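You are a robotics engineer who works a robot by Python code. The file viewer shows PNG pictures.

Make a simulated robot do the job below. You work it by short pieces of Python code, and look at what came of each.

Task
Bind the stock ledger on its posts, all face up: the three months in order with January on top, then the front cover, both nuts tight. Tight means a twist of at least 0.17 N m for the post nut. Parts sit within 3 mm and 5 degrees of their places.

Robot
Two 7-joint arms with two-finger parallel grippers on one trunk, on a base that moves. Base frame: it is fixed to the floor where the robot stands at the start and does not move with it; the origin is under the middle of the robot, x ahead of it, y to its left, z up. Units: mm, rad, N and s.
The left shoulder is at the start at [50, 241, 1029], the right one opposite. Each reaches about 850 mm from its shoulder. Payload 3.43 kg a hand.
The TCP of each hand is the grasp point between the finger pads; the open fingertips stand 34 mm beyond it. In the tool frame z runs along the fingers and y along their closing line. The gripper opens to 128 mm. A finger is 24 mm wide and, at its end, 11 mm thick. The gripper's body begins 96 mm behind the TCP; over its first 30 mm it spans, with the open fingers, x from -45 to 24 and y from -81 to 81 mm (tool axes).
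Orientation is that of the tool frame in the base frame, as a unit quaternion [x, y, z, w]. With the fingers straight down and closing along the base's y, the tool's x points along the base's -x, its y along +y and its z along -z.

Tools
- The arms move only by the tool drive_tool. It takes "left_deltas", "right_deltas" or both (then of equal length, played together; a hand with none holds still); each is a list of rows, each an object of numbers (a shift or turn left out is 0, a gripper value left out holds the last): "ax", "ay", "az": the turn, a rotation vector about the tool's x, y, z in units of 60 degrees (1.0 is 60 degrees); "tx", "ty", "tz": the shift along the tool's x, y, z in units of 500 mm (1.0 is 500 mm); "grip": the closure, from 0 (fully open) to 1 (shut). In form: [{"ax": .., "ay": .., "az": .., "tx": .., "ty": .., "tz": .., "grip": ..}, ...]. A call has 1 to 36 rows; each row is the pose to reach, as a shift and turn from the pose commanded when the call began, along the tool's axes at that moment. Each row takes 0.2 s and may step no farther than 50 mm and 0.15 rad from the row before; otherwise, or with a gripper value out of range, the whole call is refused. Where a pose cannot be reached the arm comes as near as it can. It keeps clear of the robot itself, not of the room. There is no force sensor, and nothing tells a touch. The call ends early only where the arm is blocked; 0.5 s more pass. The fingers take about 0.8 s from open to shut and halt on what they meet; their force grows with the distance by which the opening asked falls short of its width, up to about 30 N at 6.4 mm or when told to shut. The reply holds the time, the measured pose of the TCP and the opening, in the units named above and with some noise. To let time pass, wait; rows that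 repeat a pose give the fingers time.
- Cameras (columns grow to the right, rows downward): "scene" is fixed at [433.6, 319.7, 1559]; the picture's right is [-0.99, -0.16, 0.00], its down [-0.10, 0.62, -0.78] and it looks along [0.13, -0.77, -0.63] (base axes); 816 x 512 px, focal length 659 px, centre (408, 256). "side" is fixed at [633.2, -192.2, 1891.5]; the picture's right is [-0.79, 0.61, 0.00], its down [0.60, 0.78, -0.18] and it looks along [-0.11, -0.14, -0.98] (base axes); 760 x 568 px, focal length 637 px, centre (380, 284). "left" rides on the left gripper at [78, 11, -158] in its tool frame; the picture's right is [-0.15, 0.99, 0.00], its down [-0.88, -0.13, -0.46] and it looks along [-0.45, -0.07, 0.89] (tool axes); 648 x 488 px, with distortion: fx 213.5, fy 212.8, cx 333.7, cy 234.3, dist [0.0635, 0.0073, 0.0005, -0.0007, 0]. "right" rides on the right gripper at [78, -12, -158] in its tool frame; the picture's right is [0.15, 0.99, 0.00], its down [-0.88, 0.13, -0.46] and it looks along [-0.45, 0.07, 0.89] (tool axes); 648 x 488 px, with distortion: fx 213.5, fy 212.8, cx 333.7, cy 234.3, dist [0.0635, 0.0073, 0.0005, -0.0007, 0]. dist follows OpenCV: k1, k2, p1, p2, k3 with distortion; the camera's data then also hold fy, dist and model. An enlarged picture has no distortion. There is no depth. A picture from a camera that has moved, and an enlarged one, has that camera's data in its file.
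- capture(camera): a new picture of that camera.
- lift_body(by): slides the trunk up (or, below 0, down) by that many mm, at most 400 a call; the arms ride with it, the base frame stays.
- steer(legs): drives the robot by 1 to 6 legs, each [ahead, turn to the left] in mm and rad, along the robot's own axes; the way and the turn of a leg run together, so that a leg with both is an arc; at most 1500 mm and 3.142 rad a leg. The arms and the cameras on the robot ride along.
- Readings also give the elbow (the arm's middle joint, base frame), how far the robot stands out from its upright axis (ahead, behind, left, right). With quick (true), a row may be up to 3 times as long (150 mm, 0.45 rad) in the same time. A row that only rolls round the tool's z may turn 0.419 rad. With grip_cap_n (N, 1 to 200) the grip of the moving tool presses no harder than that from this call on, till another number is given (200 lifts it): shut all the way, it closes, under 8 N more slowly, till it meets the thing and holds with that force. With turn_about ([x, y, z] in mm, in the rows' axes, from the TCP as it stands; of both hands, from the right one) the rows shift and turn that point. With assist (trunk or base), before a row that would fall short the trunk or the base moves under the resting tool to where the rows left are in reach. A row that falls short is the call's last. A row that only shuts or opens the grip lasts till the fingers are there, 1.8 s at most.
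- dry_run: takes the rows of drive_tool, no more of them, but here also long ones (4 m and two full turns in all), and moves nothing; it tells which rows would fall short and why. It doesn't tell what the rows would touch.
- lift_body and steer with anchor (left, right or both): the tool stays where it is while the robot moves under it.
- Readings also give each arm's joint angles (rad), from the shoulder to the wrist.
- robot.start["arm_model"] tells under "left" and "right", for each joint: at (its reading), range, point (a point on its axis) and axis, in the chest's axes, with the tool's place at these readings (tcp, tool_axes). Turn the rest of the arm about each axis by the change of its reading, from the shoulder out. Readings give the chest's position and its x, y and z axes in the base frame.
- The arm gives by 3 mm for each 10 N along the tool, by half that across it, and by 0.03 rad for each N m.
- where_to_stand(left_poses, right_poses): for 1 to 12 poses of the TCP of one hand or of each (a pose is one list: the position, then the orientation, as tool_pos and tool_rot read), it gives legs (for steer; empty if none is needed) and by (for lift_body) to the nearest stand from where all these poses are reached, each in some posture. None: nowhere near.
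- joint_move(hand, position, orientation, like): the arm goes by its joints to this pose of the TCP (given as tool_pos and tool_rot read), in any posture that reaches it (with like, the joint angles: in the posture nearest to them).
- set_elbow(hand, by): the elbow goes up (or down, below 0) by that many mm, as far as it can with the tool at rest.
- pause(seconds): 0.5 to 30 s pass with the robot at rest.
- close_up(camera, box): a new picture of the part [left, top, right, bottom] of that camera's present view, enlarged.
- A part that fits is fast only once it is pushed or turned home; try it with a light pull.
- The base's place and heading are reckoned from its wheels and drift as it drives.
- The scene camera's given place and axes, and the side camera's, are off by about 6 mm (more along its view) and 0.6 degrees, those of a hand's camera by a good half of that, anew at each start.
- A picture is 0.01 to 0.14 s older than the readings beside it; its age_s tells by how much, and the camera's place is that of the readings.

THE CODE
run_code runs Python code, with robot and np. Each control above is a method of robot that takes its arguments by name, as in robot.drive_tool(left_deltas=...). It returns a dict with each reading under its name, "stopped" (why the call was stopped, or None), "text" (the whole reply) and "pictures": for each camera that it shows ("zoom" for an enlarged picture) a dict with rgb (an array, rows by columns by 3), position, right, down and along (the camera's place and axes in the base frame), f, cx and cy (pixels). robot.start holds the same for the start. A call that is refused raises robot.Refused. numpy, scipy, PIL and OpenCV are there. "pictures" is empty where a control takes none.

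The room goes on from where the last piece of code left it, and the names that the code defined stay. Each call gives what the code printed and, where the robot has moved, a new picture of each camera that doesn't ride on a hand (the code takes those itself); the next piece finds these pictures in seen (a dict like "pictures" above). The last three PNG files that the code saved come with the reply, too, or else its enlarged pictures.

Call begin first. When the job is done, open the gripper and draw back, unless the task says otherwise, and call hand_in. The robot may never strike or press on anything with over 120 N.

Request:
begin()

```text
The code runs in /workdir/runs/start0.
clock: 0.0
left_tool_pos: [304.3, -6.7, 1111.2]
left_tool_rot: [-0.001, 1.0, -0.001, 0.001]
left_grip_width: 127.9
left_joint angles: [2.168, 0.126, -1.182, 1.484, -0.956, 2.011, -1.518]
left_elbow: [302.1, 261.4, 1207.3]
right_tool_pos: [246.8, -366.7, 1107.2]
right_tool_rot: [-0.001, 1.0, 0.001, 0.0]
right_grip_width: 128.1
right_joint angles: [0.339, 2.194, 0.379, 1.888, 2.447, -1.972, 0.522]
right_elbow: [4.5, -490.0, 1212.4]
trunk travel left (down, up): [-200.0, 201.0]
robot x, y, heading: [1.6, -0.9, -0.0]
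stands out: [370.0, 280.0, 326.0, 562.0]
chest position: [-0.7, 0.5, 1029.3]
chest axes: [[1.0, 0.0, 0.0], [0.0, 1.0, 0.0], [0.0, 0.0, 1.0]]
at 0 s; pictures: scene, side
```

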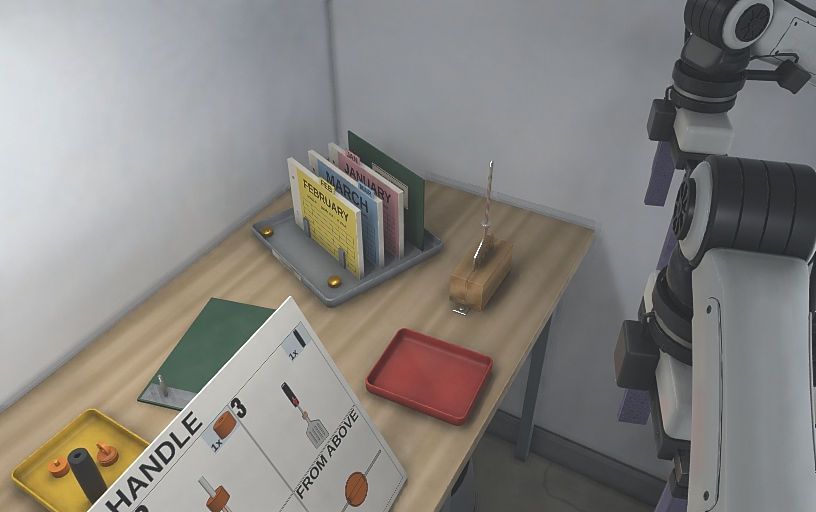

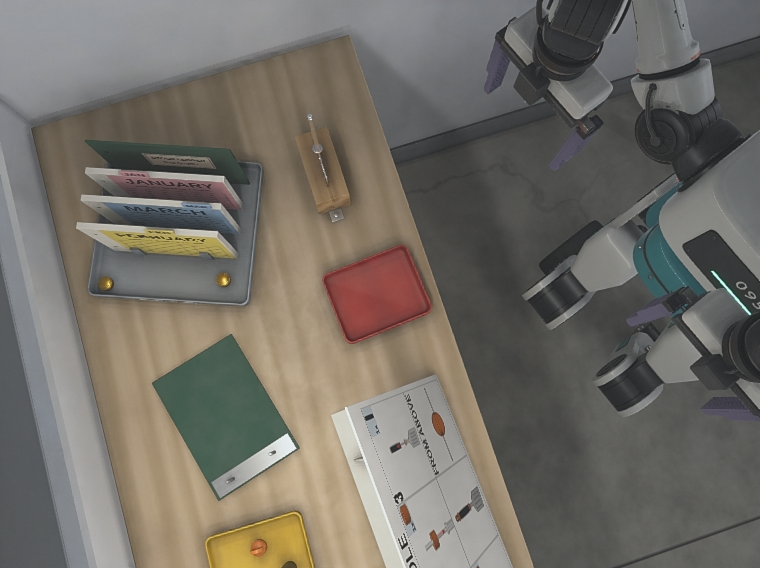

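```python
import json
print({k:(v if k not in('pictures',) else list(v)) for k,v in robot.start.items() if k!='text'})
from PIL import Image
def save(p,name): Image.fromarray(p['rgb']).save(name)
r=robot.close_up(camera='side',box=[50,110,290,320]); z1=r['pictures']['zoom']; save(z1,'a.png')
r=robot.close_up(camera='side',box=[130,320,320,510]); z2=r['pictures']['zoom']; save(z2,'b.png')
r=robot.close_up(camera='scene',box=[240,110,460,320]); z3=r['pictures']['zoom']; save(z3,'c.png')
print({k:v for k,v in z1.items() if k!='rgb'}, z1['rgb'].shape)
```

```text
{'stopped': None, 'clock': 0.0, 'left_tool_pos': [304.3, -6.7, 1111.2], 'left_tool_rot': [-0.001, 1.0, -0.001, 0.001], 'left_grip_width': 127.9, 'left_joint angles': [2.168, 0.126, -1.182, 1.484, -0.956, 2.011, -1.518], 'left_elbow': [302.1, 261.4, 1207.3], 'right_tool_pos': [246.8, -366.7, 1107.2], 'right_tool_rot': [-0.001, 1.0, 0.001, 0.0], 'right_grip_width': 128.1, 'right_joint angles': [0.339, 2.194, 0.379, 1.888, 2.447, -1.972, 0.522], 'right_elbow': [4.5, -490.0, 1212.4], 'trunk travel left (down, up)': [-200.0, 201.0], 'robot x, y, heading': [1.6, -0.9, -0.0], 'stands out': [370.0, 280.0, 326.0, 562.0], 'chest position': [-0.7, 0.5, 1029.3], 'chest axes': [[1.0, 0.0, 0.0], [0.0, 1.0, 0.0], [0.0, 0.0, 1.0]], 'pictures': ['scene', 'right', 'left', 'side'], 'arm_model': {'left': {'at': [2.167, 0.12497, -1.18124, 1.48283, -0.95644, 2.00992, -1.51879], 'range': [[-1.15192, 2.96706], [-0.40143, 2.56563], [-2.56563, 2.56563], [0.03491, 2.51327], [-2.86234, 2.86234], [-2.00713, 2.00713], [-3.00197, 3.00197]], 'point': [[50.0, 176.8, 0.0], [50.0, 241.2, 0.0], [126.4, 252.7, 51.8], [302.2, 261.4, 180.3], [314.4, 178.8, 231.7], [305.1, -5.5, 318.7], [305.2, -5.5, 263.7]], 'axis': [[0.0, -1.0, 0.0], [-0.5615, 0.0, 0.8275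], [-0.821, -0.1247, -0.5571], [0.5586, -0.3768, -0.7389], [0.0453, 0.9034, -0.4265], [0.9988, -0.0499, 0.0004], [-0.0003, 0.0014, 1.0]], 'slides': [False, False, False, False, False, False, False], 'tcp': [305.2, -5.8, 82.7], 'tool_axes': [[-1.0, -0.0021, -0.0003], [-0.0021, 1.0, -0.0014], [0.0003, -0.0014, -1.0]]}, 'right': {'at': [0.33877, 2.19353, 0.37804, 1.88845, 2.4466, -1.97135, 0.52116], 'range': [[-1.15192, 2.96706], [-0.40143, 2.56563], [-2.56563, 2.56563], [0.03491, 2.51327], [-2.86234, 2.86234], [-2.00713, 2.00713], [-3.00197, 3.00197]], 'point': [[50.0, -176.7, 0.0], [50.0, -241.1, 0.0], [32.0, -316.7, 51.2], [5.5, -488.7, 182.4], [83.3, -458.8, 234.0], [246.2, -365.3, 313.6], [246.2, -365.3, 258.6]], 'axis': [[0.0, -1.0, 0.0], [-0.9432, 0.0, -0.3323], [-0.1938, -0.8123, 0.5501], [-0.599, 0.542, 0.5894], [0.7986, 0.4582, 0.3903], [0.4976, -0.8674, 0.0003], [0.0004, -0.0001, -1.0]], 'slides': [False, False, False, False, False, False, False], 'tcp': [246.3, -365.3, 77.6], 'tool_axes': [[-1.0, 0.0003, -0.0004], [0.0003, 1.0, -0.0001], [0.0004, -0.0001, -1.0]]}}}
{'position': array([ 633.2, -192.2, 1891.5]), 'right': array([-0.7923,  0.6102,  0.    ]), 'down': array([ 0.6   ,  0.779 , -0.1823]), 'along': array([-0.1112, -0.1444, -0.9832]), 'f': 1722.2, 'cx': 948.0, 'cy': 470.6, 'age_s': 0.092} (568, 760, 3)
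at 0 s; pictures: a.png, b.png, c.png
```

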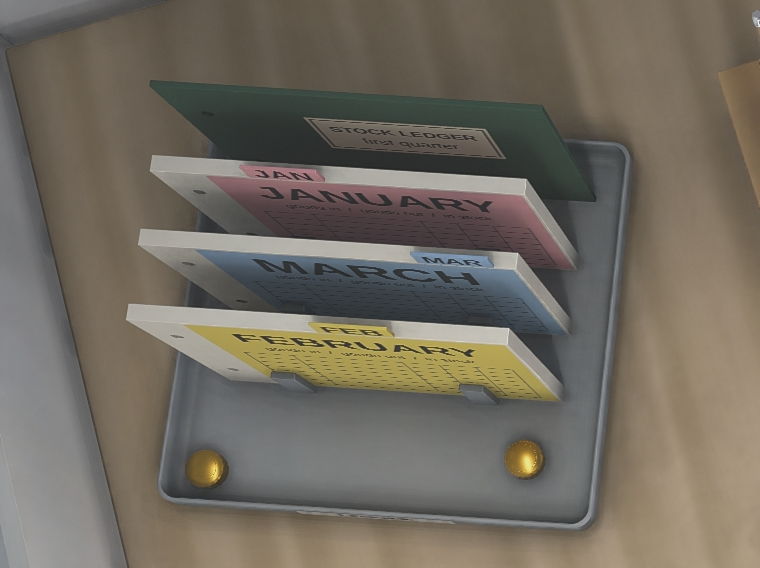

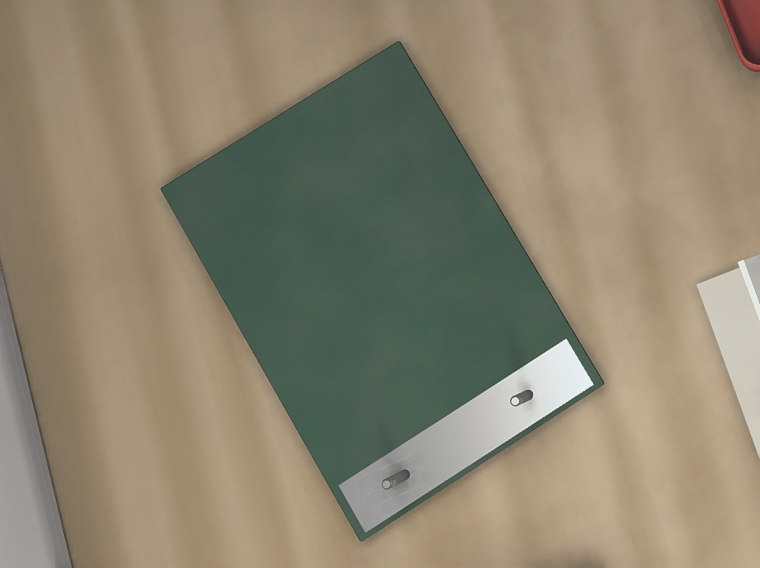

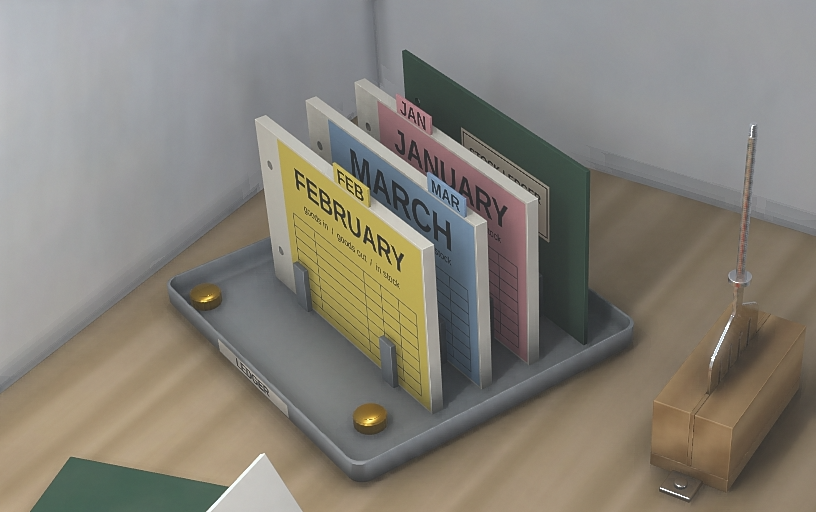

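```python
import cv2
from scipy.spatial.transform import Rotation as Rot
np.set_printoptions(precision=3,suppress=True,linewidth=160)
def ray(p,u,v):
    if 'dist' in p and p['dist'] is not None and np.any(np.array(p['dist'])!=0):
        K=np.array([[p['f'],0,p['cx']],[0,p.get('fy',p['f']),p['cy']],[0,0,1.]])
        x,y=cv2.undistortPointsIter(np.array([[[u,v]]],float),K,np.array(p['dist'],float),None,None,(3,100,1e-9))[0,0]
    else:
        x=(u-p['cx'])/p['f']; y=(v-p['cy'])/p.get('fy',p['f'])
    d=np.array(p['along'])+x*np.array(p['right'])+y*np.array(p['down'])
    return np.array(p['position'],float), d/np.linalg.norm(d)
def tri(*obs):
    A=np.zeros((3,3));b=np.zeros(3);rs=[]
    for p,u,v in obs:
        o,d=ray(p,u,v);M=np.eye(3)-np.outer(d,d);A+=M;b+=M@o;rs.append((o,M))
    X=np.linalg.solve(A,b)
    return X,[round(float(np.linalg.norm(M@(X-o))),1) for o,M in rs]
def onz(p,u,v,z):
    o,d=ray(p,u,v);return o+d*(z-o[2])/d[2]
def proj(p,X):
    X=np.atleast_2d(X)-np.array(p['position'])
    c=np.stack([X@np.array(p['right']),X@np.array(p['down']),X@np.array(p['along'])],1)
    x=c[:,0]/c[:,2];y=c[:,1]/c[:,2]
    if 'dist' in p and p['dist'] is not None:
        k1,k2,p1,p2,k3=p['dist'];r2=x*x+y*y;f=1+k1*r2+k2*r2**2+k3*r2**3
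        x,y=x*f+2*p1*x*y+p2*(r2+2*x*x),y*f+p1*(r2+2*y*y)+2*p2*x*y
    return np.stack([p['f']*x+p['cx'],p.get('fy',p['f'])*y+p['cy']],1)
S0=robot.start['pictures']
print({k:v for k,v in S0['left'].items() if k!='rgb'})
P={'febTL':((128,305),(265,116)),'febTLf':((127,318),(255,120)),'febTR':((508,329),(434,243)),'febBR':((562,400),(432,412)),
'marTL':((140,230),(316,97)),'marTR':((517,254),(487,219)),'janTL':((152,156),(365,80)),'janTR':((526,180),(538,198)),
'covTL':((151,81),(406,50)),'covTR':((543,104),(590,168)),'covBR':((596,201),(586,343)),'nutL':((205,467),(206,293)),'nutR':((523,458),(370,414)),
'febH1':((177,336),(270,164)),'febH2':((233,369),(281,251))}
for k,(a,b) in P.items(): print(k,*tri((z1,*a),(z3,*b)))
print('board',*tri((z2,400,41),(z3,226,487)))
print('board',*tri((z2,161,188),(z3,71,457)))
print('board',*tri((S0['side'],219,499),(S0['scene'],137,401)))
print('table',*tri((S0['side'],349,35),(S0['scene'],594,229)))
save(S0['left'],'a.png');save(S0['right'],'b.png')
r=robot.close_up(camera='scene',box=[120,280,300,420]); z4=r['pictures']['zoom']; save(z4,'c.png')
```

```text
{'position': array([ 226.7,    6.9, 1268.8]), 'right': array([ 0.144,  0.99 , -0.001]), 'down': array([ 0.881, -0.128,  0.456]), 'along': array([ 0.451, -0.067, -0.89 ]), 'f': 213.5, 'cx': 333.7, 'cy': 234.3, 'fy': 212.8, 'dist': array([ 0.064,  0.007,  0.001, -0.001,  0.   ]), 'model': 'radial', 'age_s': 0.025}
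febTL [ 829.871 -700.819  934.598] [10.4, 10.4]
febTLf [ 835.217 -694.63   934.238] [9.7, 9.7]
febTR [ 665.317 -555.665  933.843] [9.8, 9.8]
febBR [ 671.742 -549.759  786.359] [9.2, 9.2]
marTL [ 799.588 -734.758  934.596] [10.7, 10.7]
marTR [ 635.221 -589.103  934.355] [10.0, 10.0]
janTL [ 769.638 -769.767  932.797] [10.9, 10.9]
janTR [ 605.132 -623.617  932.438] [10.0, 10.0]
covTL [ 743.265 -802.128  944.348] [10.9, 10.9]
covTR [ 571.282 -650.228  944.23 ] [9.5, 9.5]
covBR [ 572.857 -648.097  786.377] [10.7, 10.7]
nutL [ 879.016 -651.378  797.103] [10.2, 10.2]
nutR [ 713.579 -531.194  794.557] [9.4, 9.4]
febH1 [ 824.175 -683.817  902.733] [10.2, 10.2]
febH2 [ 824.218 -683.832  821.382] [10.2, 10.2]
board [ 771.184 -434.674  806.316] [7.9, 7.9]
board [ 914.784 -459.937  787.693] [9.3, 9.3]
board [ 936.954 -233.108  781.372] [6.8, 6.8]
table [ 247.931 -778.767  779.6  ] [10.1, 10.1]
at 0 s; pictures: a.png, b.png, c.png
```

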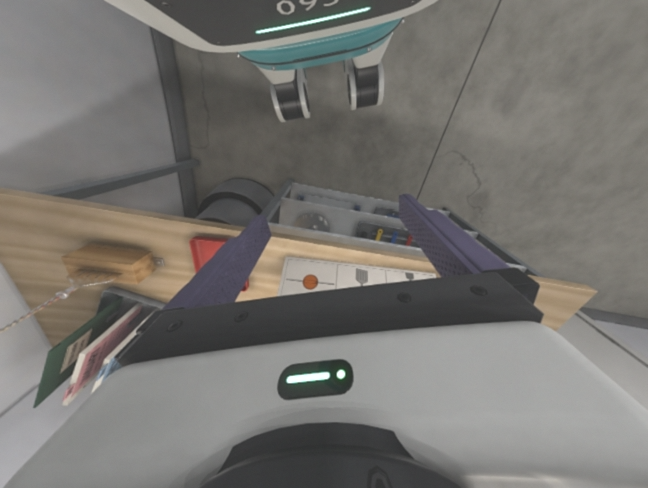

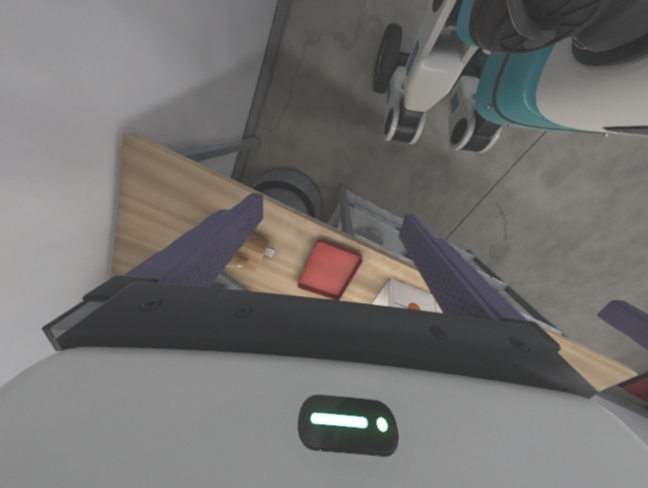

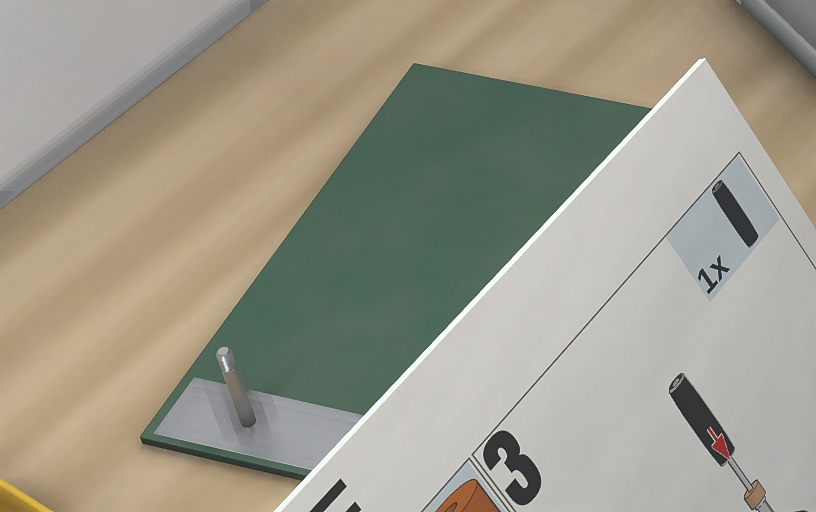

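```python
sd=S0['side'];sc=S0['scene']
for n,(u,v) in dict(tc1=(349,35),tc2=(33,128),tf=(535,566),tb=(137,566),b1=(232,335),b2=(152,383),b3=(219,499),b4=(299,448),red1=(404,247),red2=(432,312),red3=(350,343),red4=(324,276),sign1=(436,376),sign2=(332,414),sign3=(508,566),blk1=(299,135),blk2=(326,127),blk3=(350,203),blk4=(320,212),tr1=(89,293),tr2=(248,304),tr3=(263,163),yel=(300,513)).items():
    print(n,onz(sd,u,v,778))
print('spat top',*tri((sd,310,116),(sc,491,161)))
print('sign top',*tri((sd,347,407),(sc,290,296)))
print('sign bot',*tri((sd,436,376),(sc,407,481)))
print('post top',*tri((z2,386,484),(z4,224,352)))
print('post bot',*tri((z2,404,475),(z4,248,423)))
print('post2',onz(z2,527,395,783),onz(z2,404,475,783))
r=robot.close_up(camera='side',box=[260,90,400,230]); save(r['pictures']['zoom'],'a.png')
r=robot.close_up(camera='scene',box=[300,255,370,305]); save(r['pictures']['zoom'],'b.png')
r=robot.close_up(camera='scene',box=[130,355,200,415]); save(r['pictures']['zoom'],'c.png')
```

```text
tc1 [ 258.001 -776.799  778.   ]
tc2 [ 839.156 -984.522  778.   ]
tf [593.08  173.239 778.   ]
tb [1111.414 -225.963  778.   ]
b1 [ 768.263 -441.997  778.   ]
b2 [ 925.805 -458.354  778.   ]
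b3 [ 944.149 -230.193  778.   ]
b4 [ 789.004 -215.305  778.   ]
red1 [ 431.782 -383.012  778.   ]
red2 [ 465.232 -259.946  778.   ]
red3 [ 612.859 -304.614  778.   ]
red4 [ 577.516 -428.153  778.   ]
sign1 [ 529.312 -168.121  778.   ]
sign2 [ 710.717 -226.407  778.   ]
sign3 [628.243 146.157 778.   ]
blk1 [ 454.649 -670.884  778.   ]
blk2 [ 405.392 -652.96   778.   ]
blk3 [ 458.986 -507.984  778.   ]
blk4 [ 512.447 -527.66   778.   ]
tr1 [ 926.206 -657.894  778.   ]
tr2 [ 714.164 -469.679  778.   ]
tr3 [ 539.72  -667.125  778.   ]
yel [ 849.952 -129.441  778.   ]
spat top [ 457.289 -577.567 1032.763] [8.4, 8.4]
sign top [ 665.333 -215.677 1045.597] [6.3, 6.3]
sign bot [ 521.91  -170.148  774.196] [7.3, 7.3]
post top [ 896.915 -245.735  829.263] [8.3, 8.3]
post bot [ 897.227 -245.553  786.097] [8.2, 8.2]
post2 [ 825.507 -235.344  783.   ] [ 905.614 -242.163  783.   ]
at 0 s; pictures: a.png, b.png, c.png
```

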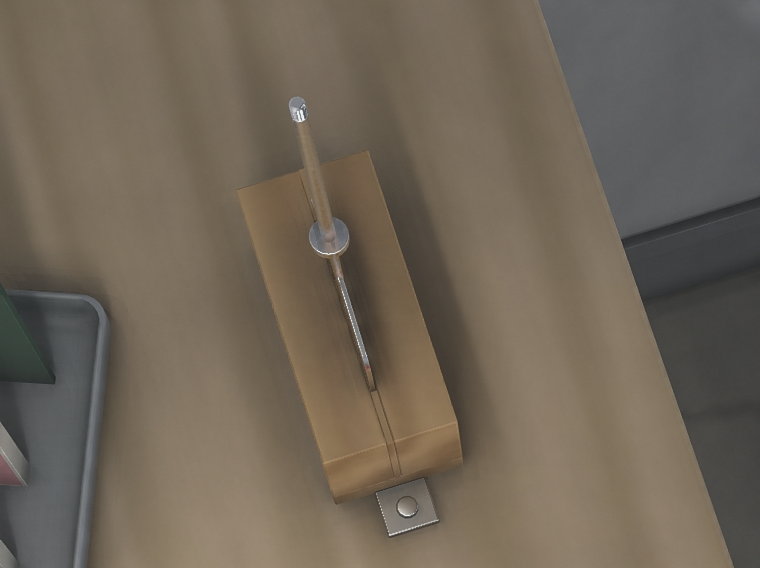

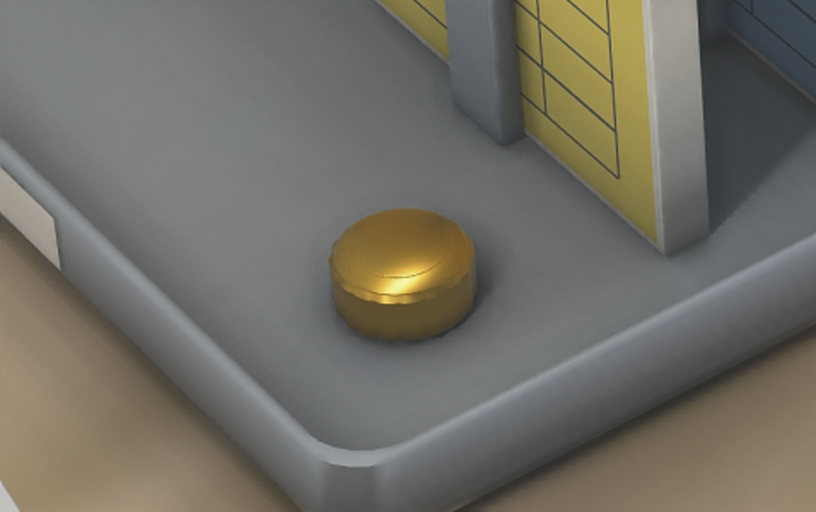

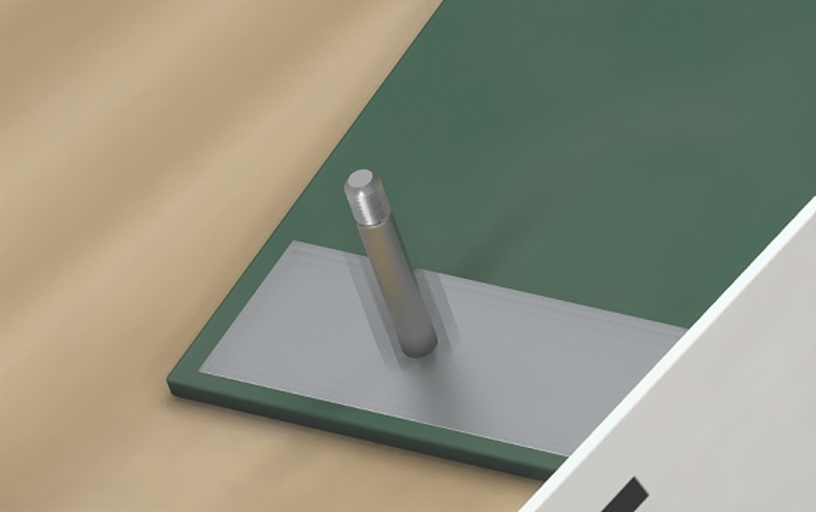

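```python
L0=S0['left'];R0=S0['right']
print('cart corner',*tri((L0,290,180),(R0,343,186)))
print('red',*tri((L0,192,238),(R0,318,238)))
print('bin',*tri((L0,236,179),(R0,287,169)))
print('knees',onz(sd,550,300,450),onz(sd,625,385,450))
print('kneeR',*tri((L0,290,103),(R0,403,128),(sd,553,299)))
print('kneeL',*tri((L0,366,88),(R0,477,135),(sd,627,387)))
r=robot.close_up(camera='scene',box=[280,155,335,220]); z5=r['pictures']['zoom'];save(z5,'a.png');print(z5['f'])
r=robot.close_up(camera='right',box=[200,0,560,270]); z6=r['pictures']['zoom'];save(z6,'b.png')
r=robot.close_up(camera='left',box=[150,30,510,300]); z7=r['pictures']['zoom'];save(z7,'c.png')
```

```text
cart corner [ 466.986 -279.519   45.598] [0.6, 0.6]
red [ 428.747 -380.419  784.512] [2.2, 2.2]
bin [ 435.797 -614.215  -35.658] [0.7, 0.7]
knees [ 184.211 -136.599  450.   ] [176.167 112.553 450.   ]
kneeR [ 148.662 -131.163  384.117] [5.5, 5.4, 7.4]
kneeL [143.193 134.174 383.775] [6.1, 10.6, 10.8]
5192.5
at 0 s; pictures: a.png, b.png, c.png
```

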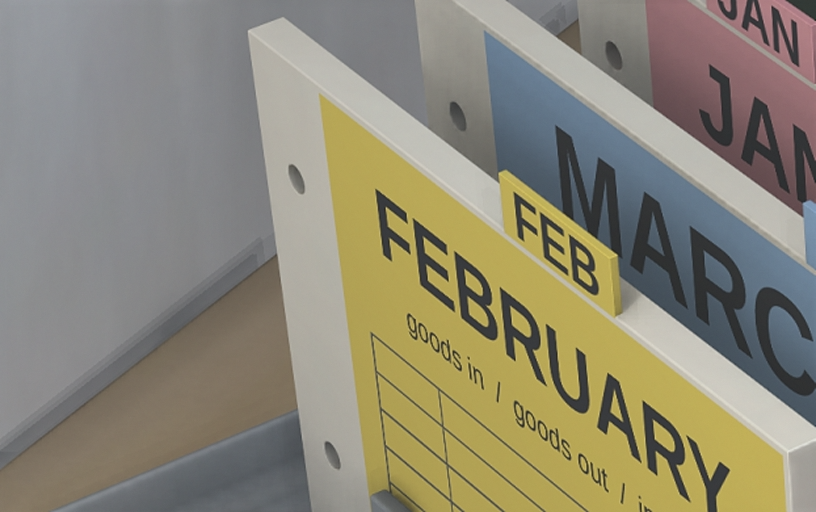

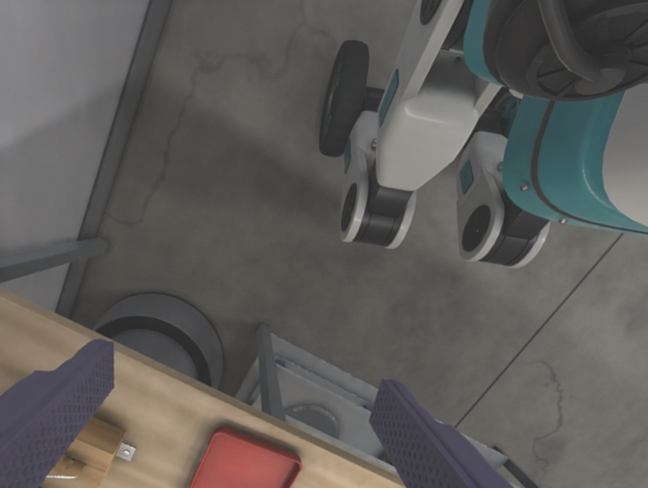

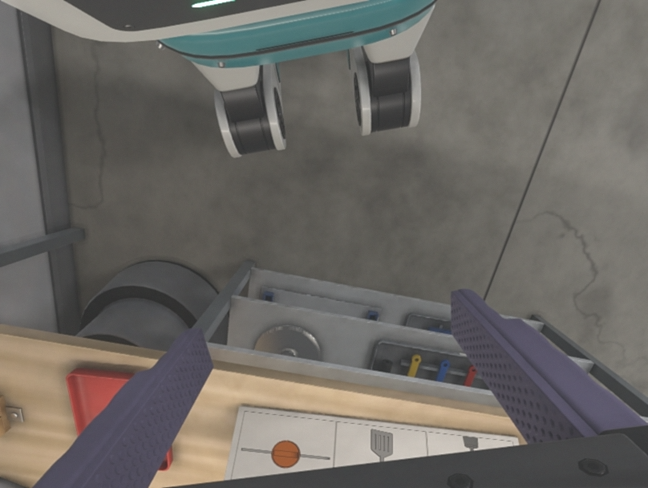

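```python
r=robot.drive_tool(right_deltas=[{'grip':0.92}])
print(r['text'])
r1=robot.close_up(camera='side',box=[460,0,680,180]);save(r1['pictures']['zoom'],'a.png');zg=r1['pictures']['zoom']
r1=robot.capture(camera='right');save(r1['pictures']['right'],'b.png')
r1=robot.close_up(camera='scene',box=[580,0,816,250]);save(r1['pictures']['zoom'],'c.png');zg2=r1['pictures']['zoom']
```

```text
clock: 1.6
left_tool_pos: [304.3, -6.7, 1111.2]
left_tool_rot: [-0.001, 1.0, -0.001, 0.001]
left_grip_width: 127.9
left_joint angles: [2.168, 0.126, -1.182, 1.484, -0.956, 2.011, -1.518]
left_elbow: [302.1, 261.4, 1207.3]
right_tool_pos: [247.0, -366.7, 1107.3]
right_tool_rot: [-0.001, 1.0, 0.001, 0.001]
right_grip_width: 10.5
right_joint angles: [0.339, 2.194, 0.379, 1.888, 2.447, -1.97, 0.52]
right_elbow: [4.5, -490.0, 1212.4]
right joints allow a turn about the tool's z of: [2.793, -3.491]
trunk travel left (down, up): [-200.0, 201.0]
robot x, y, heading: [1.6, -0.9, -0.0]
stands out: [370.0, 280.0, 326.0, 562.0]
chest position: [-0.7, 0.5, 1029.3]
chest axes: [[1.0, 0.0, 0.0], [0.0, 1.0, 0.0], [0.0, 0.0, 1.0]]
at 2 s; pictures: scene, side, a.png, b.png, c.png
```

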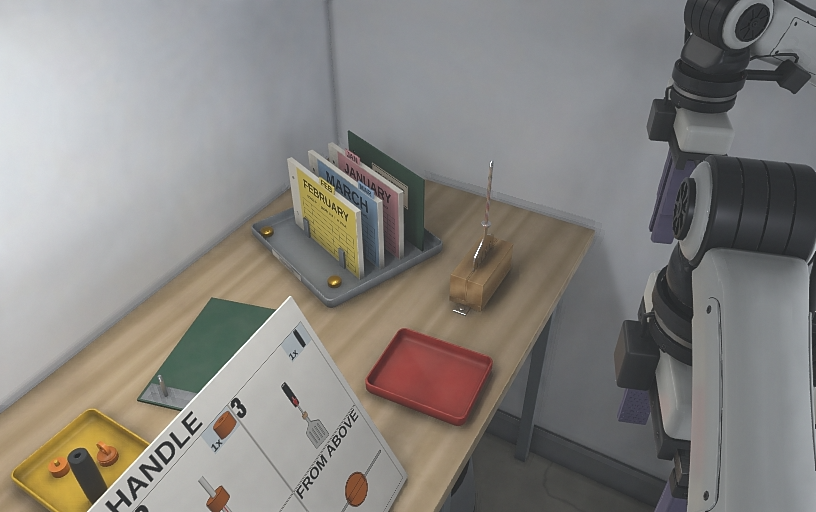

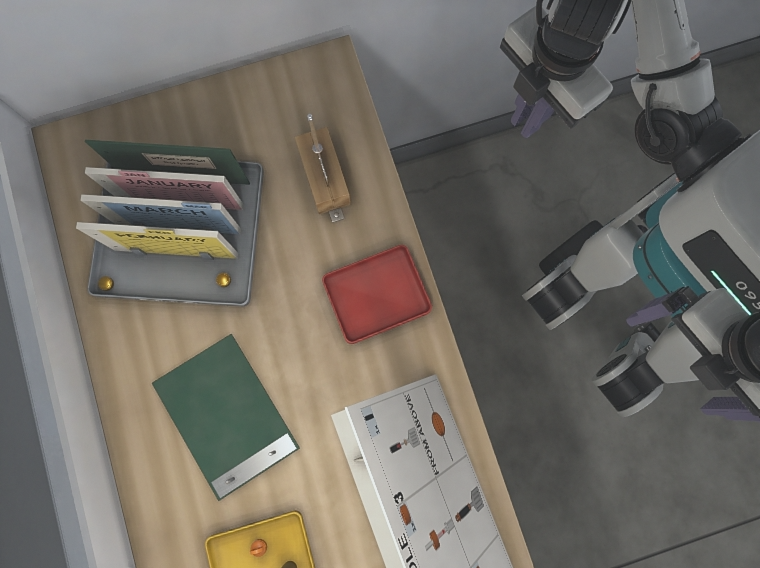

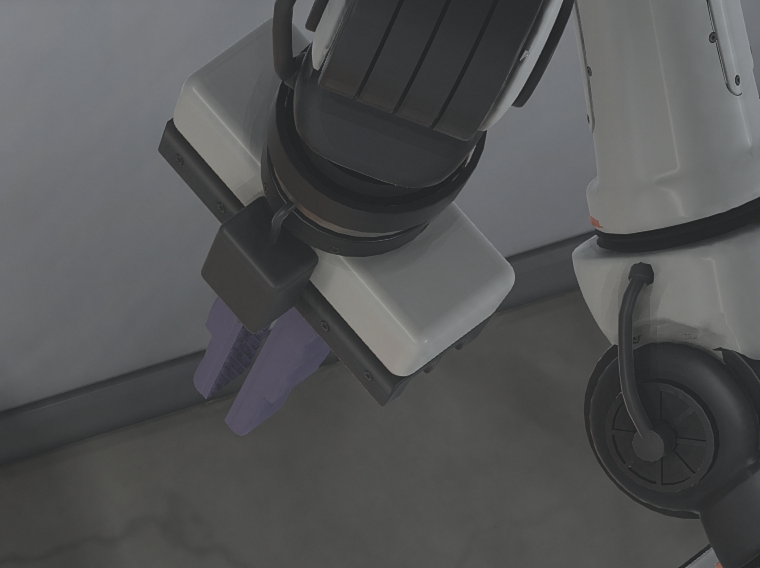

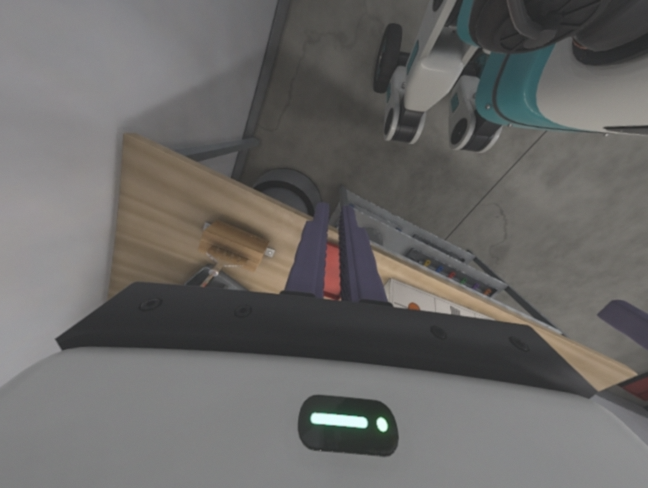

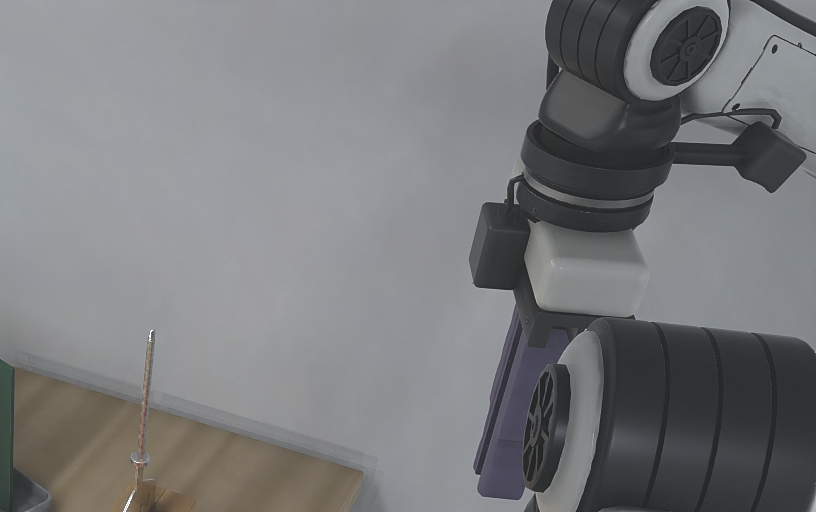

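```python
def toolcam(hand,p):
    q=dict(p);s=-1 if hand=='right' else 1
    return q
Rr=Rot.from_quat(robot.start['right_tool_rot']);pr=np.array(robot.start['right_tool_pos'])
def to_tool_plane(p,u,v,axis,val,pos,R):
    o,d=ray(p,u,v);o=R.inv().apply(o-pos);d=R.inv().apply(d);return o+d*(val-o[axis])/d[axis]
for uv in [(56,338),(596,396),(135,282),(528,326)]: print(to_tool_plane(R0,*uv,0,24,pr,Rr))
for uv in [(159,150),(385,405),(172,122)]: print('side',to_tool_plane(zg,*uv,0,-24,pr,Rr))
ST=dict(r)
def upd(r):
    for k,v in r.items():
        if k not in('pictures','text'): ST[k]=v
    return r
def pose(h): return np.array(ST[h+'_tool_pos'],float),Rot.from_quat(ST[h+'_tool_rot'])
AM=robot.start['arm_model']
def fk(h,q,chest=None):
    m=AM[h];T=np.eye(4);pts=[];axs=[]
    for i in range(7):
        a=np.array(m['axis'][i]);a=a/np.linalg.norm(a);p=np.array(m['point'][i])
        pts.append(T[:3,:3]@p+T[:3,3]);axs.append(T[:3,:3]@a)
        Ri=Rot.from_rotvec(a*(q[i]-m['at'][i])).as_matrix();Ti=np.eye(4);Ti[:3,:3]=Ri;Ti[:3,3]=p-Ri@p;T=T@Ti
    tcp=T[:3,:3]@np.array(m['tcp'])+T[:3,3];R=T[:3,:3]@np.array(m['tool_axes']).T
    if chest is None: chest=(np.array(ST['chest position']),np.array(ST['chest axes']).T)
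    c,C=chest
    return C@tcp+c,C@R,np.array(pts)@C.T+c,np.array(axs)@C.T
print(fk('right',ST['right_joint angles'])[:3])
d=robot.dry_run(right_deltas=[{'tx':-0.4},{'tx':-0.4,'ay':-1.0}])
print(d)
print(robot.where_to_stand(right_poses=[[905,-242,830,0,1,0,0],[879,-651,800,0,1,0,0]]))
```

```text
[  24.     -67.391 -119.375]
[  24.      65.092 -121.065]
[  24.     -66.909 -100.21 ]
[  24.      66.277 -100.472]
side [-24.    -64.254 -98.208]
side [-24.    64.18 -98.51]
side [ -24.     -62.766 -118.681]
(array([ 245.859, -364.48 , 1107.269]), array([[-1.   , -0.001,  0.003],
       [-0.001,  1.   ,  0.001],
       [-0.003,  0.001, -1.   ]]), array([[  49.3  , -176.2  , 1029.3  ],
       [  49.3  , -240.6  , 1029.3  ],
       [  31.276, -316.174, 1080.529],
       [   4.708, -488.102, 1211.811],
       [  82.44 , -458.175, 1263.498],
       [ 245.23 , -364.629, 1343.268],
       [ 245.353, -364.594, 1288.268]]))
{'stopped': None, 'text': 'every row is in reach', 'every row is in reach': '', 'pictures': {}}
{'stopped': None, 'text': 'legs: [[0.0, -1.107], [335.4, 0.0], [0.0, 2.154]]\nby: 0.0', 'legs': [[0.0, -1.107], [335.4, 0.0], [0.0, 2.154]], 'by': 0.0, 'pictures': {}}
at 2 s; pictures: scene, side
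```

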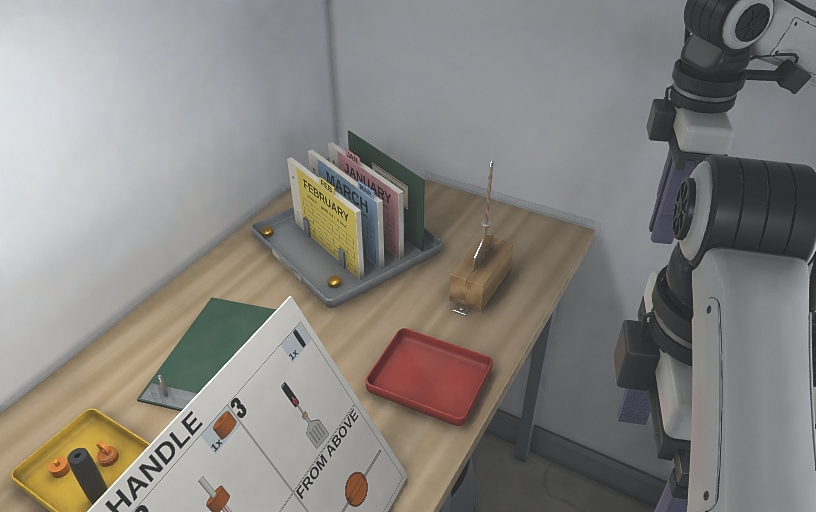

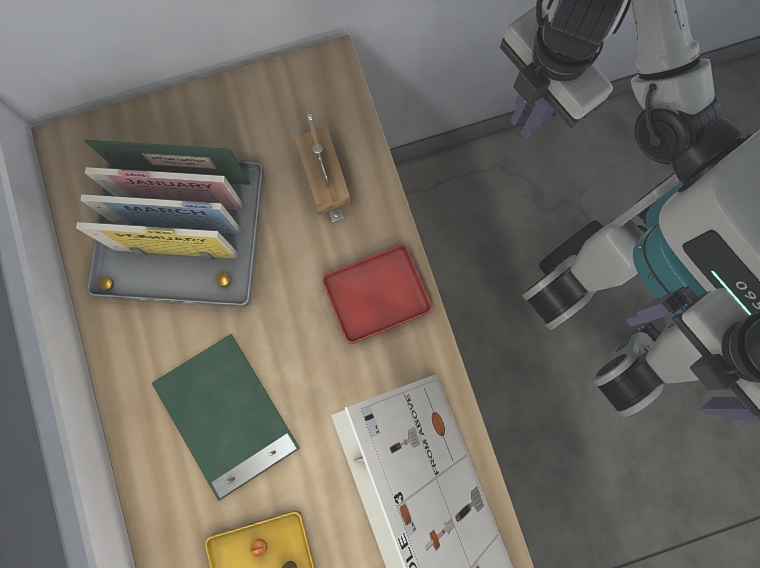

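```python
nv=np.array([0.943,-0.333,0]);nv/=np.linalg.norm(nv);tv=np.array([-nv[1],nv[0],0]);zv=np.array([0,0,1.])
def W(N,T,z=0): return N*nv+T*tv+z*zv
def NT(p): p=np.asarray(p,float);return np.stack([p@nv,p@tv,p[...,2]],-1)
def brief(r):
    print('stopped:',r['stopped'],'| clock',ST['clock'],'| base',ST['robot x, y, heading'],'chest',ST['chest position'])
    for h in('left','right'):
        print(h,'NT',NT(ST[h+'_tool_pos']),'grip',ST[h+'_grip_width'],'elbow',NT(ST[h+'_elbow']),'q',ST[h+'_joint angles'])
r=upd(robot.lift_body(by=170));brief(r);print(ST['stands out'])
r=upd(robot.steer(legs=[[0,-0.55],[240,0],[0,-0.48]]));print(r['text'])
brief(r)
```

```text
stopped: None | clock 4.2 | base [1.6, -0.9, -0.0] chest [0.6, -0.7, 1197.8]
left NT [ 289.266   96.527 1281.3  ] grip 127.9 elbow [ 196.988  347.63  1379.7  ] q [2.169, 0.126, -1.182, 1.482, -0.955, 2.011, -1.52]
right NT [ 355.246 -262.702 1274.6  ] grip 10.5 elbow [ 166.825 -460.107 1380.8  ] q [0.34, 2.192, 0.379, 1.887, 2.445, -1.972, 0.52]
[369.0, 280.0, 326.0, 563.0]
clock: 8.9
left_tool_pos: [358.0, -389.2, 1281.3]
left_tool_rot: [0.489, 0.872, 0.0, 0.001]
left_grip_width: 127.9
left_joint angles: [2.168, 0.124, -1.182, 1.48, -0.956, 2.012, -1.52]
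left_elbow: [582.3, -246.3, 1379.2]
right_tool_pos: [21.5, -525.5, 1275.4]
right_tool_rot: [0.49, 0.871, 0.0, 0.0]
right_grip_width: 10.5
right_joint angles: [0.337, 2.196, 0.38, 1.887, 2.447, -1.97, 0.52]
right_elbow: [-207.6, -386.2, 1382.5]
trunk travel left (down, up): [-369.0, 32.0]
robot x, y, heading: [203.8, -120.3, -1.024]
stands out: [370.0, 280.0, 326.0, 562.0]
chest position: [204.8, -125.3, 1199.0]
chest axes: [[0.5201, -0.8541, -0.0002], [0.8541, 0.5201, -0.0003], [0.0003, 0.0, 1.0]]
stopped: None | clock 8.9 | base [203.8, -120.3, -1.024] chest [204.8, -125.3, 1199.0]
left NT [ 467.165 -247.785 1281.3  ] grip 127.9 elbow [ 631.083  -38.352 1379.2  ] q [2.168, 0.124, -1.182, 1.48, -0.956, 2.012, -1.52]
right NT [ 195.253 -488.353 1275.4  ] grip 10.5 elbow [ -67.158 -433.288 1382.5  ] q [0.337, 2.196, 0.38, 1.887, 2.447, -1.97, 0.52]
at 9 s; pictures: scene, side
```

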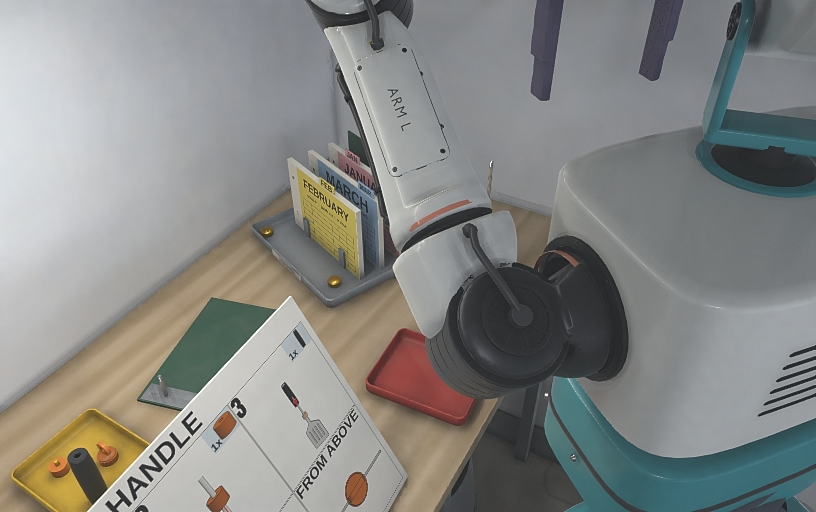

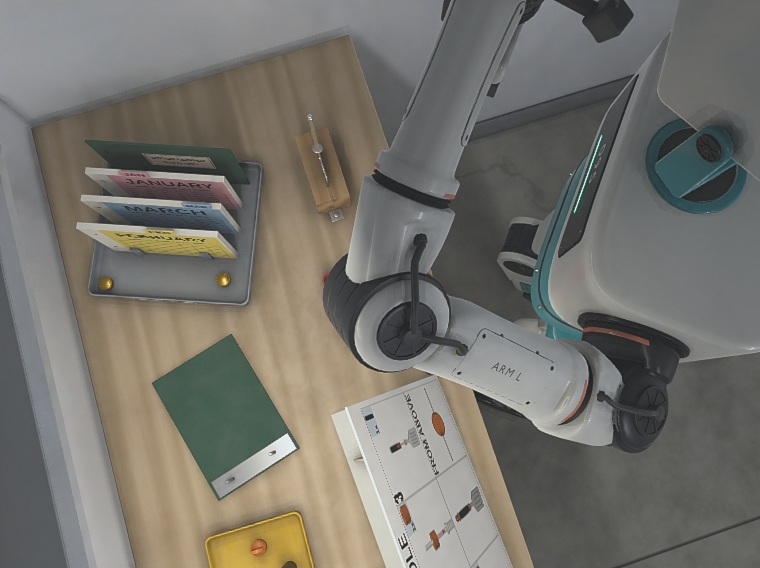

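```python
def mkR(z,x):
    z=np.array(z,float);z/=np.linalg.norm(z);x=np.array(x,float);x=x-z*(x@z);x/=np.linalg.norm(x)
    return Rot.from_matrix(np.stack([x,np.cross(z,x),z],1))
def dirv(deg,pitch=0):
    a=np.radians(deg);b=np.radians(pitch)
    return np.cos(b)*(np.cos(a)*nv+np.sin(a)*tv)-np.sin(b)*zv
CMD={}
def cmd(h): return CMD[h] if h in CMD else pose(h)
def path(p0,R0,wps,step,astep):
    out=[]
    for p1,R1 in wps:
        p1=np.array(p1,float);rv=(R0.inv()*R1).as_rotvec()
        n=max(1,int(np.ceil(max(np.linalg.norm(p1-p0)/step,np.linalg.norm(rv)/astep)-1e-6)))
        for i in range(1,n+1): out.append((p0+(p1-p0)*i/n,R0*Rot.from_rotvec(rv*i/n)))
        p0,R0=p1,R1
    return out
def rows_of(p0,R0,pl,grip=None):
    rows=[]
    for p,R in pl:
        t=R0.inv().apply(p-p0)/500;a=(R0.inv()*R).as_rotvec()/(np.pi/3)
        d=dict(tx=t[0],ty=t[1],tz=t[2],ax=a[0],ay=a[1],az=a[2]);d={k:float(v) for k,v in d.items()}
        if grip is not None: d['grip']=float(grip)
        rows.append(d)
    return rows
def go(h,wps,step=30,astep=0.1,grip=None,dry=True,hold=0,**kw):
    if isinstance(wps,tuple): wps=[wps]
    p0,R0=cmd(h);pl=path(p0,R0,wps,step,astep);pl+=[pl[-1]]*hold
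    while pl:
        ch,pl=pl[:36],pl[36:]
        rows=rows_of(p0,R0,ch,grip)
        if dry:
            d=robot.dry_run(**{h+'_deltas':rows})
            if 'every row is in reach' not in d['text']: raise RuntimeError('DRY: '+d['text'])
        r=upd(robot.drive_tool(**{h+'_deltas':rows},**kw))
        p,R=pose(h);e=p-ch[-1][0];ea=(ch[-1][1].inv()*R).as_rotvec()
        if r['stopped'] or np.linalg.norm(e)>6 or np.linalg.norm(ea)>0.05:
            CMD.pop(h,None);raise RuntimeError('MOVE: %s %s %s\n%s'%(r['stopped'],e,ea,r['text']))
        CMD[h]=ch[-1];p0,R0=ch[-1]
    print(h,'at',NT(p),'err',NT(e),ea,'grip',ST[h+'_grip_width'],'elbow',NT(ST[h+'_elbow']),'q',ST[h+'_joint angles'])
    return r
def gripto(h,w,**kw):
    r=upd(robot.drive_tool(**{h+'_deltas':[{'grip':float(np.clip(1-w/128,0,1))}]},**kw));print(h,'width',ST[h+'_grip_width'],r['stopped']);return r
def cap(c,name=None):
    r=upd(robot.capture(camera=c));p=r['pictures'][c]
    if name: save(p,name)
    return p
def zoom(c,box,name=None):
    r=upd(robot.close_up(camera=c,box=[int(round(b)) for b in box]));p=r['pictures']['zoom']
    if name: save(p,name)
    return p
go('left',(W(790,-60,1150),mkR(-zv,-dirv(-10))))
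A1=cap('left','a.png')
```

```text
left at [ 788.499  -58.273 1147.3  ] err [-1.501  1.727 -2.7  ] [ 0.001  0.002 -0.005] grip 127.9 elbow [ 702.731  214.642 1288.2  ] q [2.143, 1.044, -1.74, 1.658, -1.248, 1.873, -1.99]
at 12 s; pictures: scene, side, a.png
```

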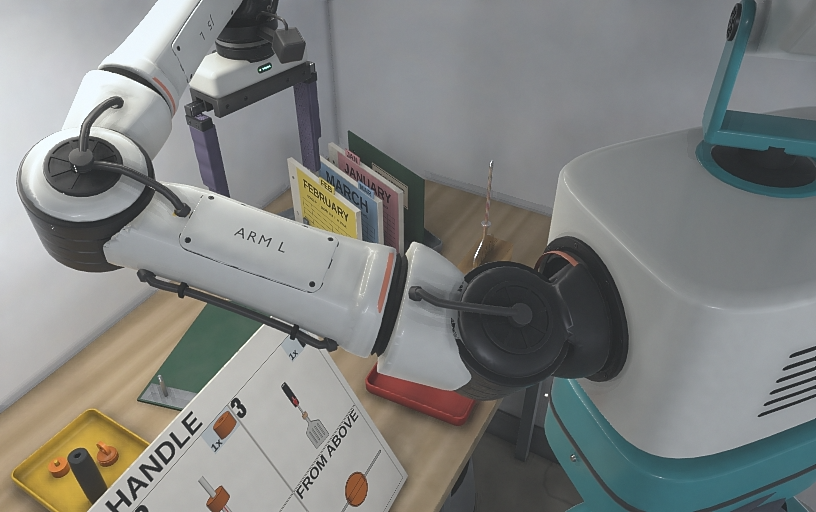

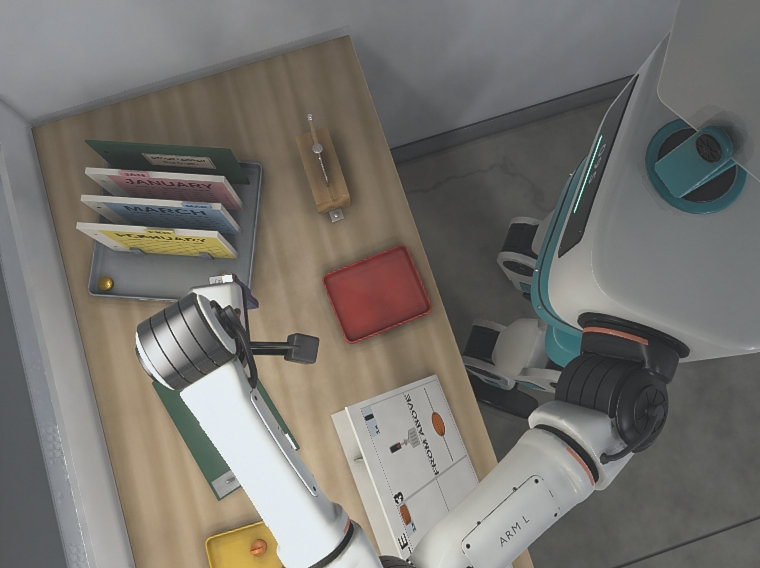

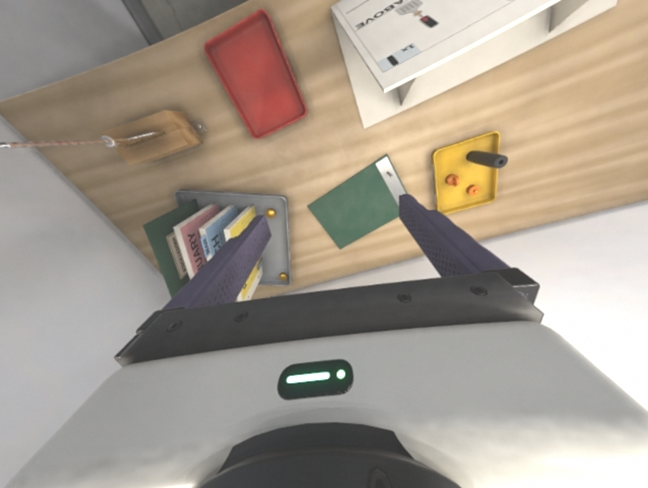

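```python
def zoomat(c,X,half,name=None,p=None):
    if p is None: p=cap(c)
    u,v=proj(p,X)[0];H,Wd=p['rgb'].shape[:2];hw=half*Wd/H
    u=np.clip(u,hw,Wd-hw);v=np.clip(v,half,H-half)
    return zoom(c,[u-hw,v-half,u+hw,v+half],name)
CMD.clear()
go('left',(W(860,-20,1000),mkR(-zv,-dirv(0))),step=25)
B1=zoomat('left',W(915,-20,790),85,'a.png')
go('left',(W(900,-110,1020),mkR(dirv(90,70),-dirv(90))),step=25)
B2=zoomat('left',W(915,-20,790),85,'b.png')
```

```text
left at [ 860.321  -20.503 1001.2  ] err [ 0.321 -0.503  1.2  ] [-0.004 -0.001  0.008] grip 127.9 elbow [ 704.43   238.361 1238.5  ] q [1.899, 1.168, -1.888, 1.599, -1.447, 1.555, -2.053]
left at [ 899.21  -110.807 1020.6  ] err [-0.79  -0.807  0.6  ] [ 0.002 -0.     0.007] grip 127.9 elbow [ 725.451   51.497 1258.1  ] q [1.82, 0.555, -1.957, 0.935, -1.438, 1.794, -0.579]
at 18 s; pictures: scene, side, a.png, b.png
```

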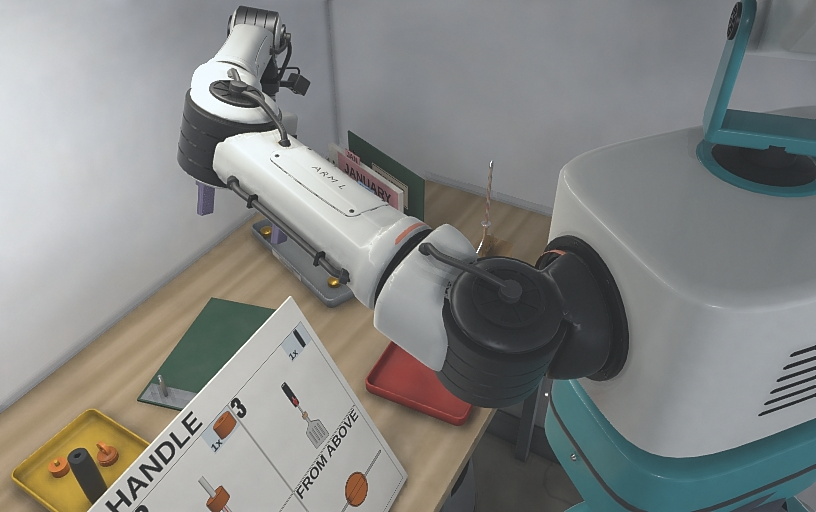

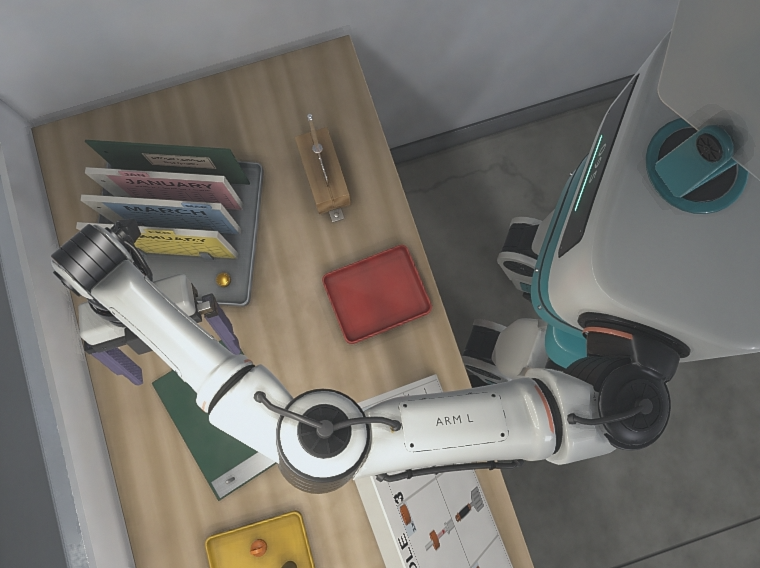

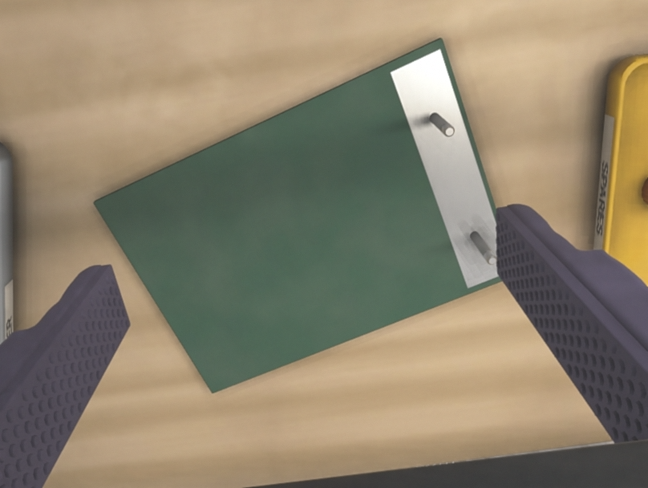

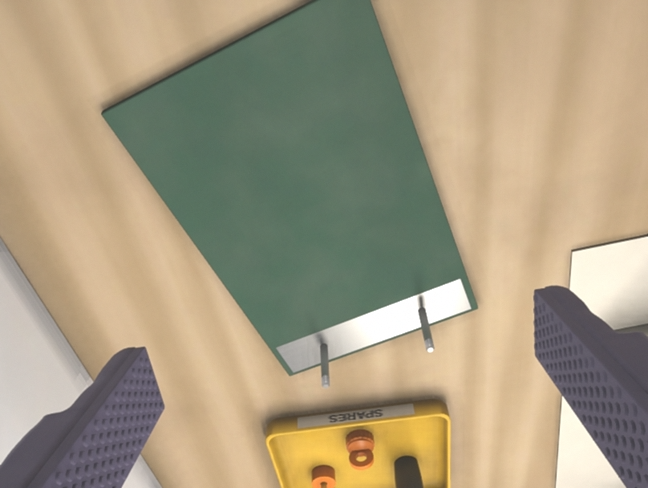

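```python
print(*tri((B1,450,131),(B2,430,349)));print(*tri((B1,212,392),(B2,103,112)));print(*tri((B1,441,39),(B2,477,307)))
B2p=zoomat('left',W(895,63,810),40,'a.png')
go('left',(W(900,10,960),mkR(dirv(0,80),-dirv(14))),step=25)
B3=zoomat('left',W(915,-20,790),100,'b.png')
B3p=zoomat('left',W(895,63,810),42,'c.png')
print({k:v for k,v in B3p.items() if k!='rgb'})
```

```text
[ 822.007 -231.988  825.954] [1.2, 1.2]
[ 922.44  -449.507  783.472] [1.7, 1.7]
[ 785.415 -212.259  781.064] [1.3, 1.3]
left at [899.356   7.705 961.9  ] err [-0.644 -2.295  1.9  ] [0.002 0.001 0.009] grip 127.9 elbow [ 694.703  257.197 1228.   ] q [1.909, 1.246, -2.007, 1.646, -1.628, 1.363, -1.82]
{'position': array([ 748.9, -263.7, 1104.6]), 'right': array([ 0.247,  0.969, -0.018]), 'down': array([ 0.776, -0.186,  0.602]), 'along': array([ 0.58 , -0.163, -0.798]), 'f': 1249.3, 'cx': 80.1, 'cy': 627.1, 'age_s': 0.048}
at 21 s; pictures: scene, side, a.png, b.png, c.png
```

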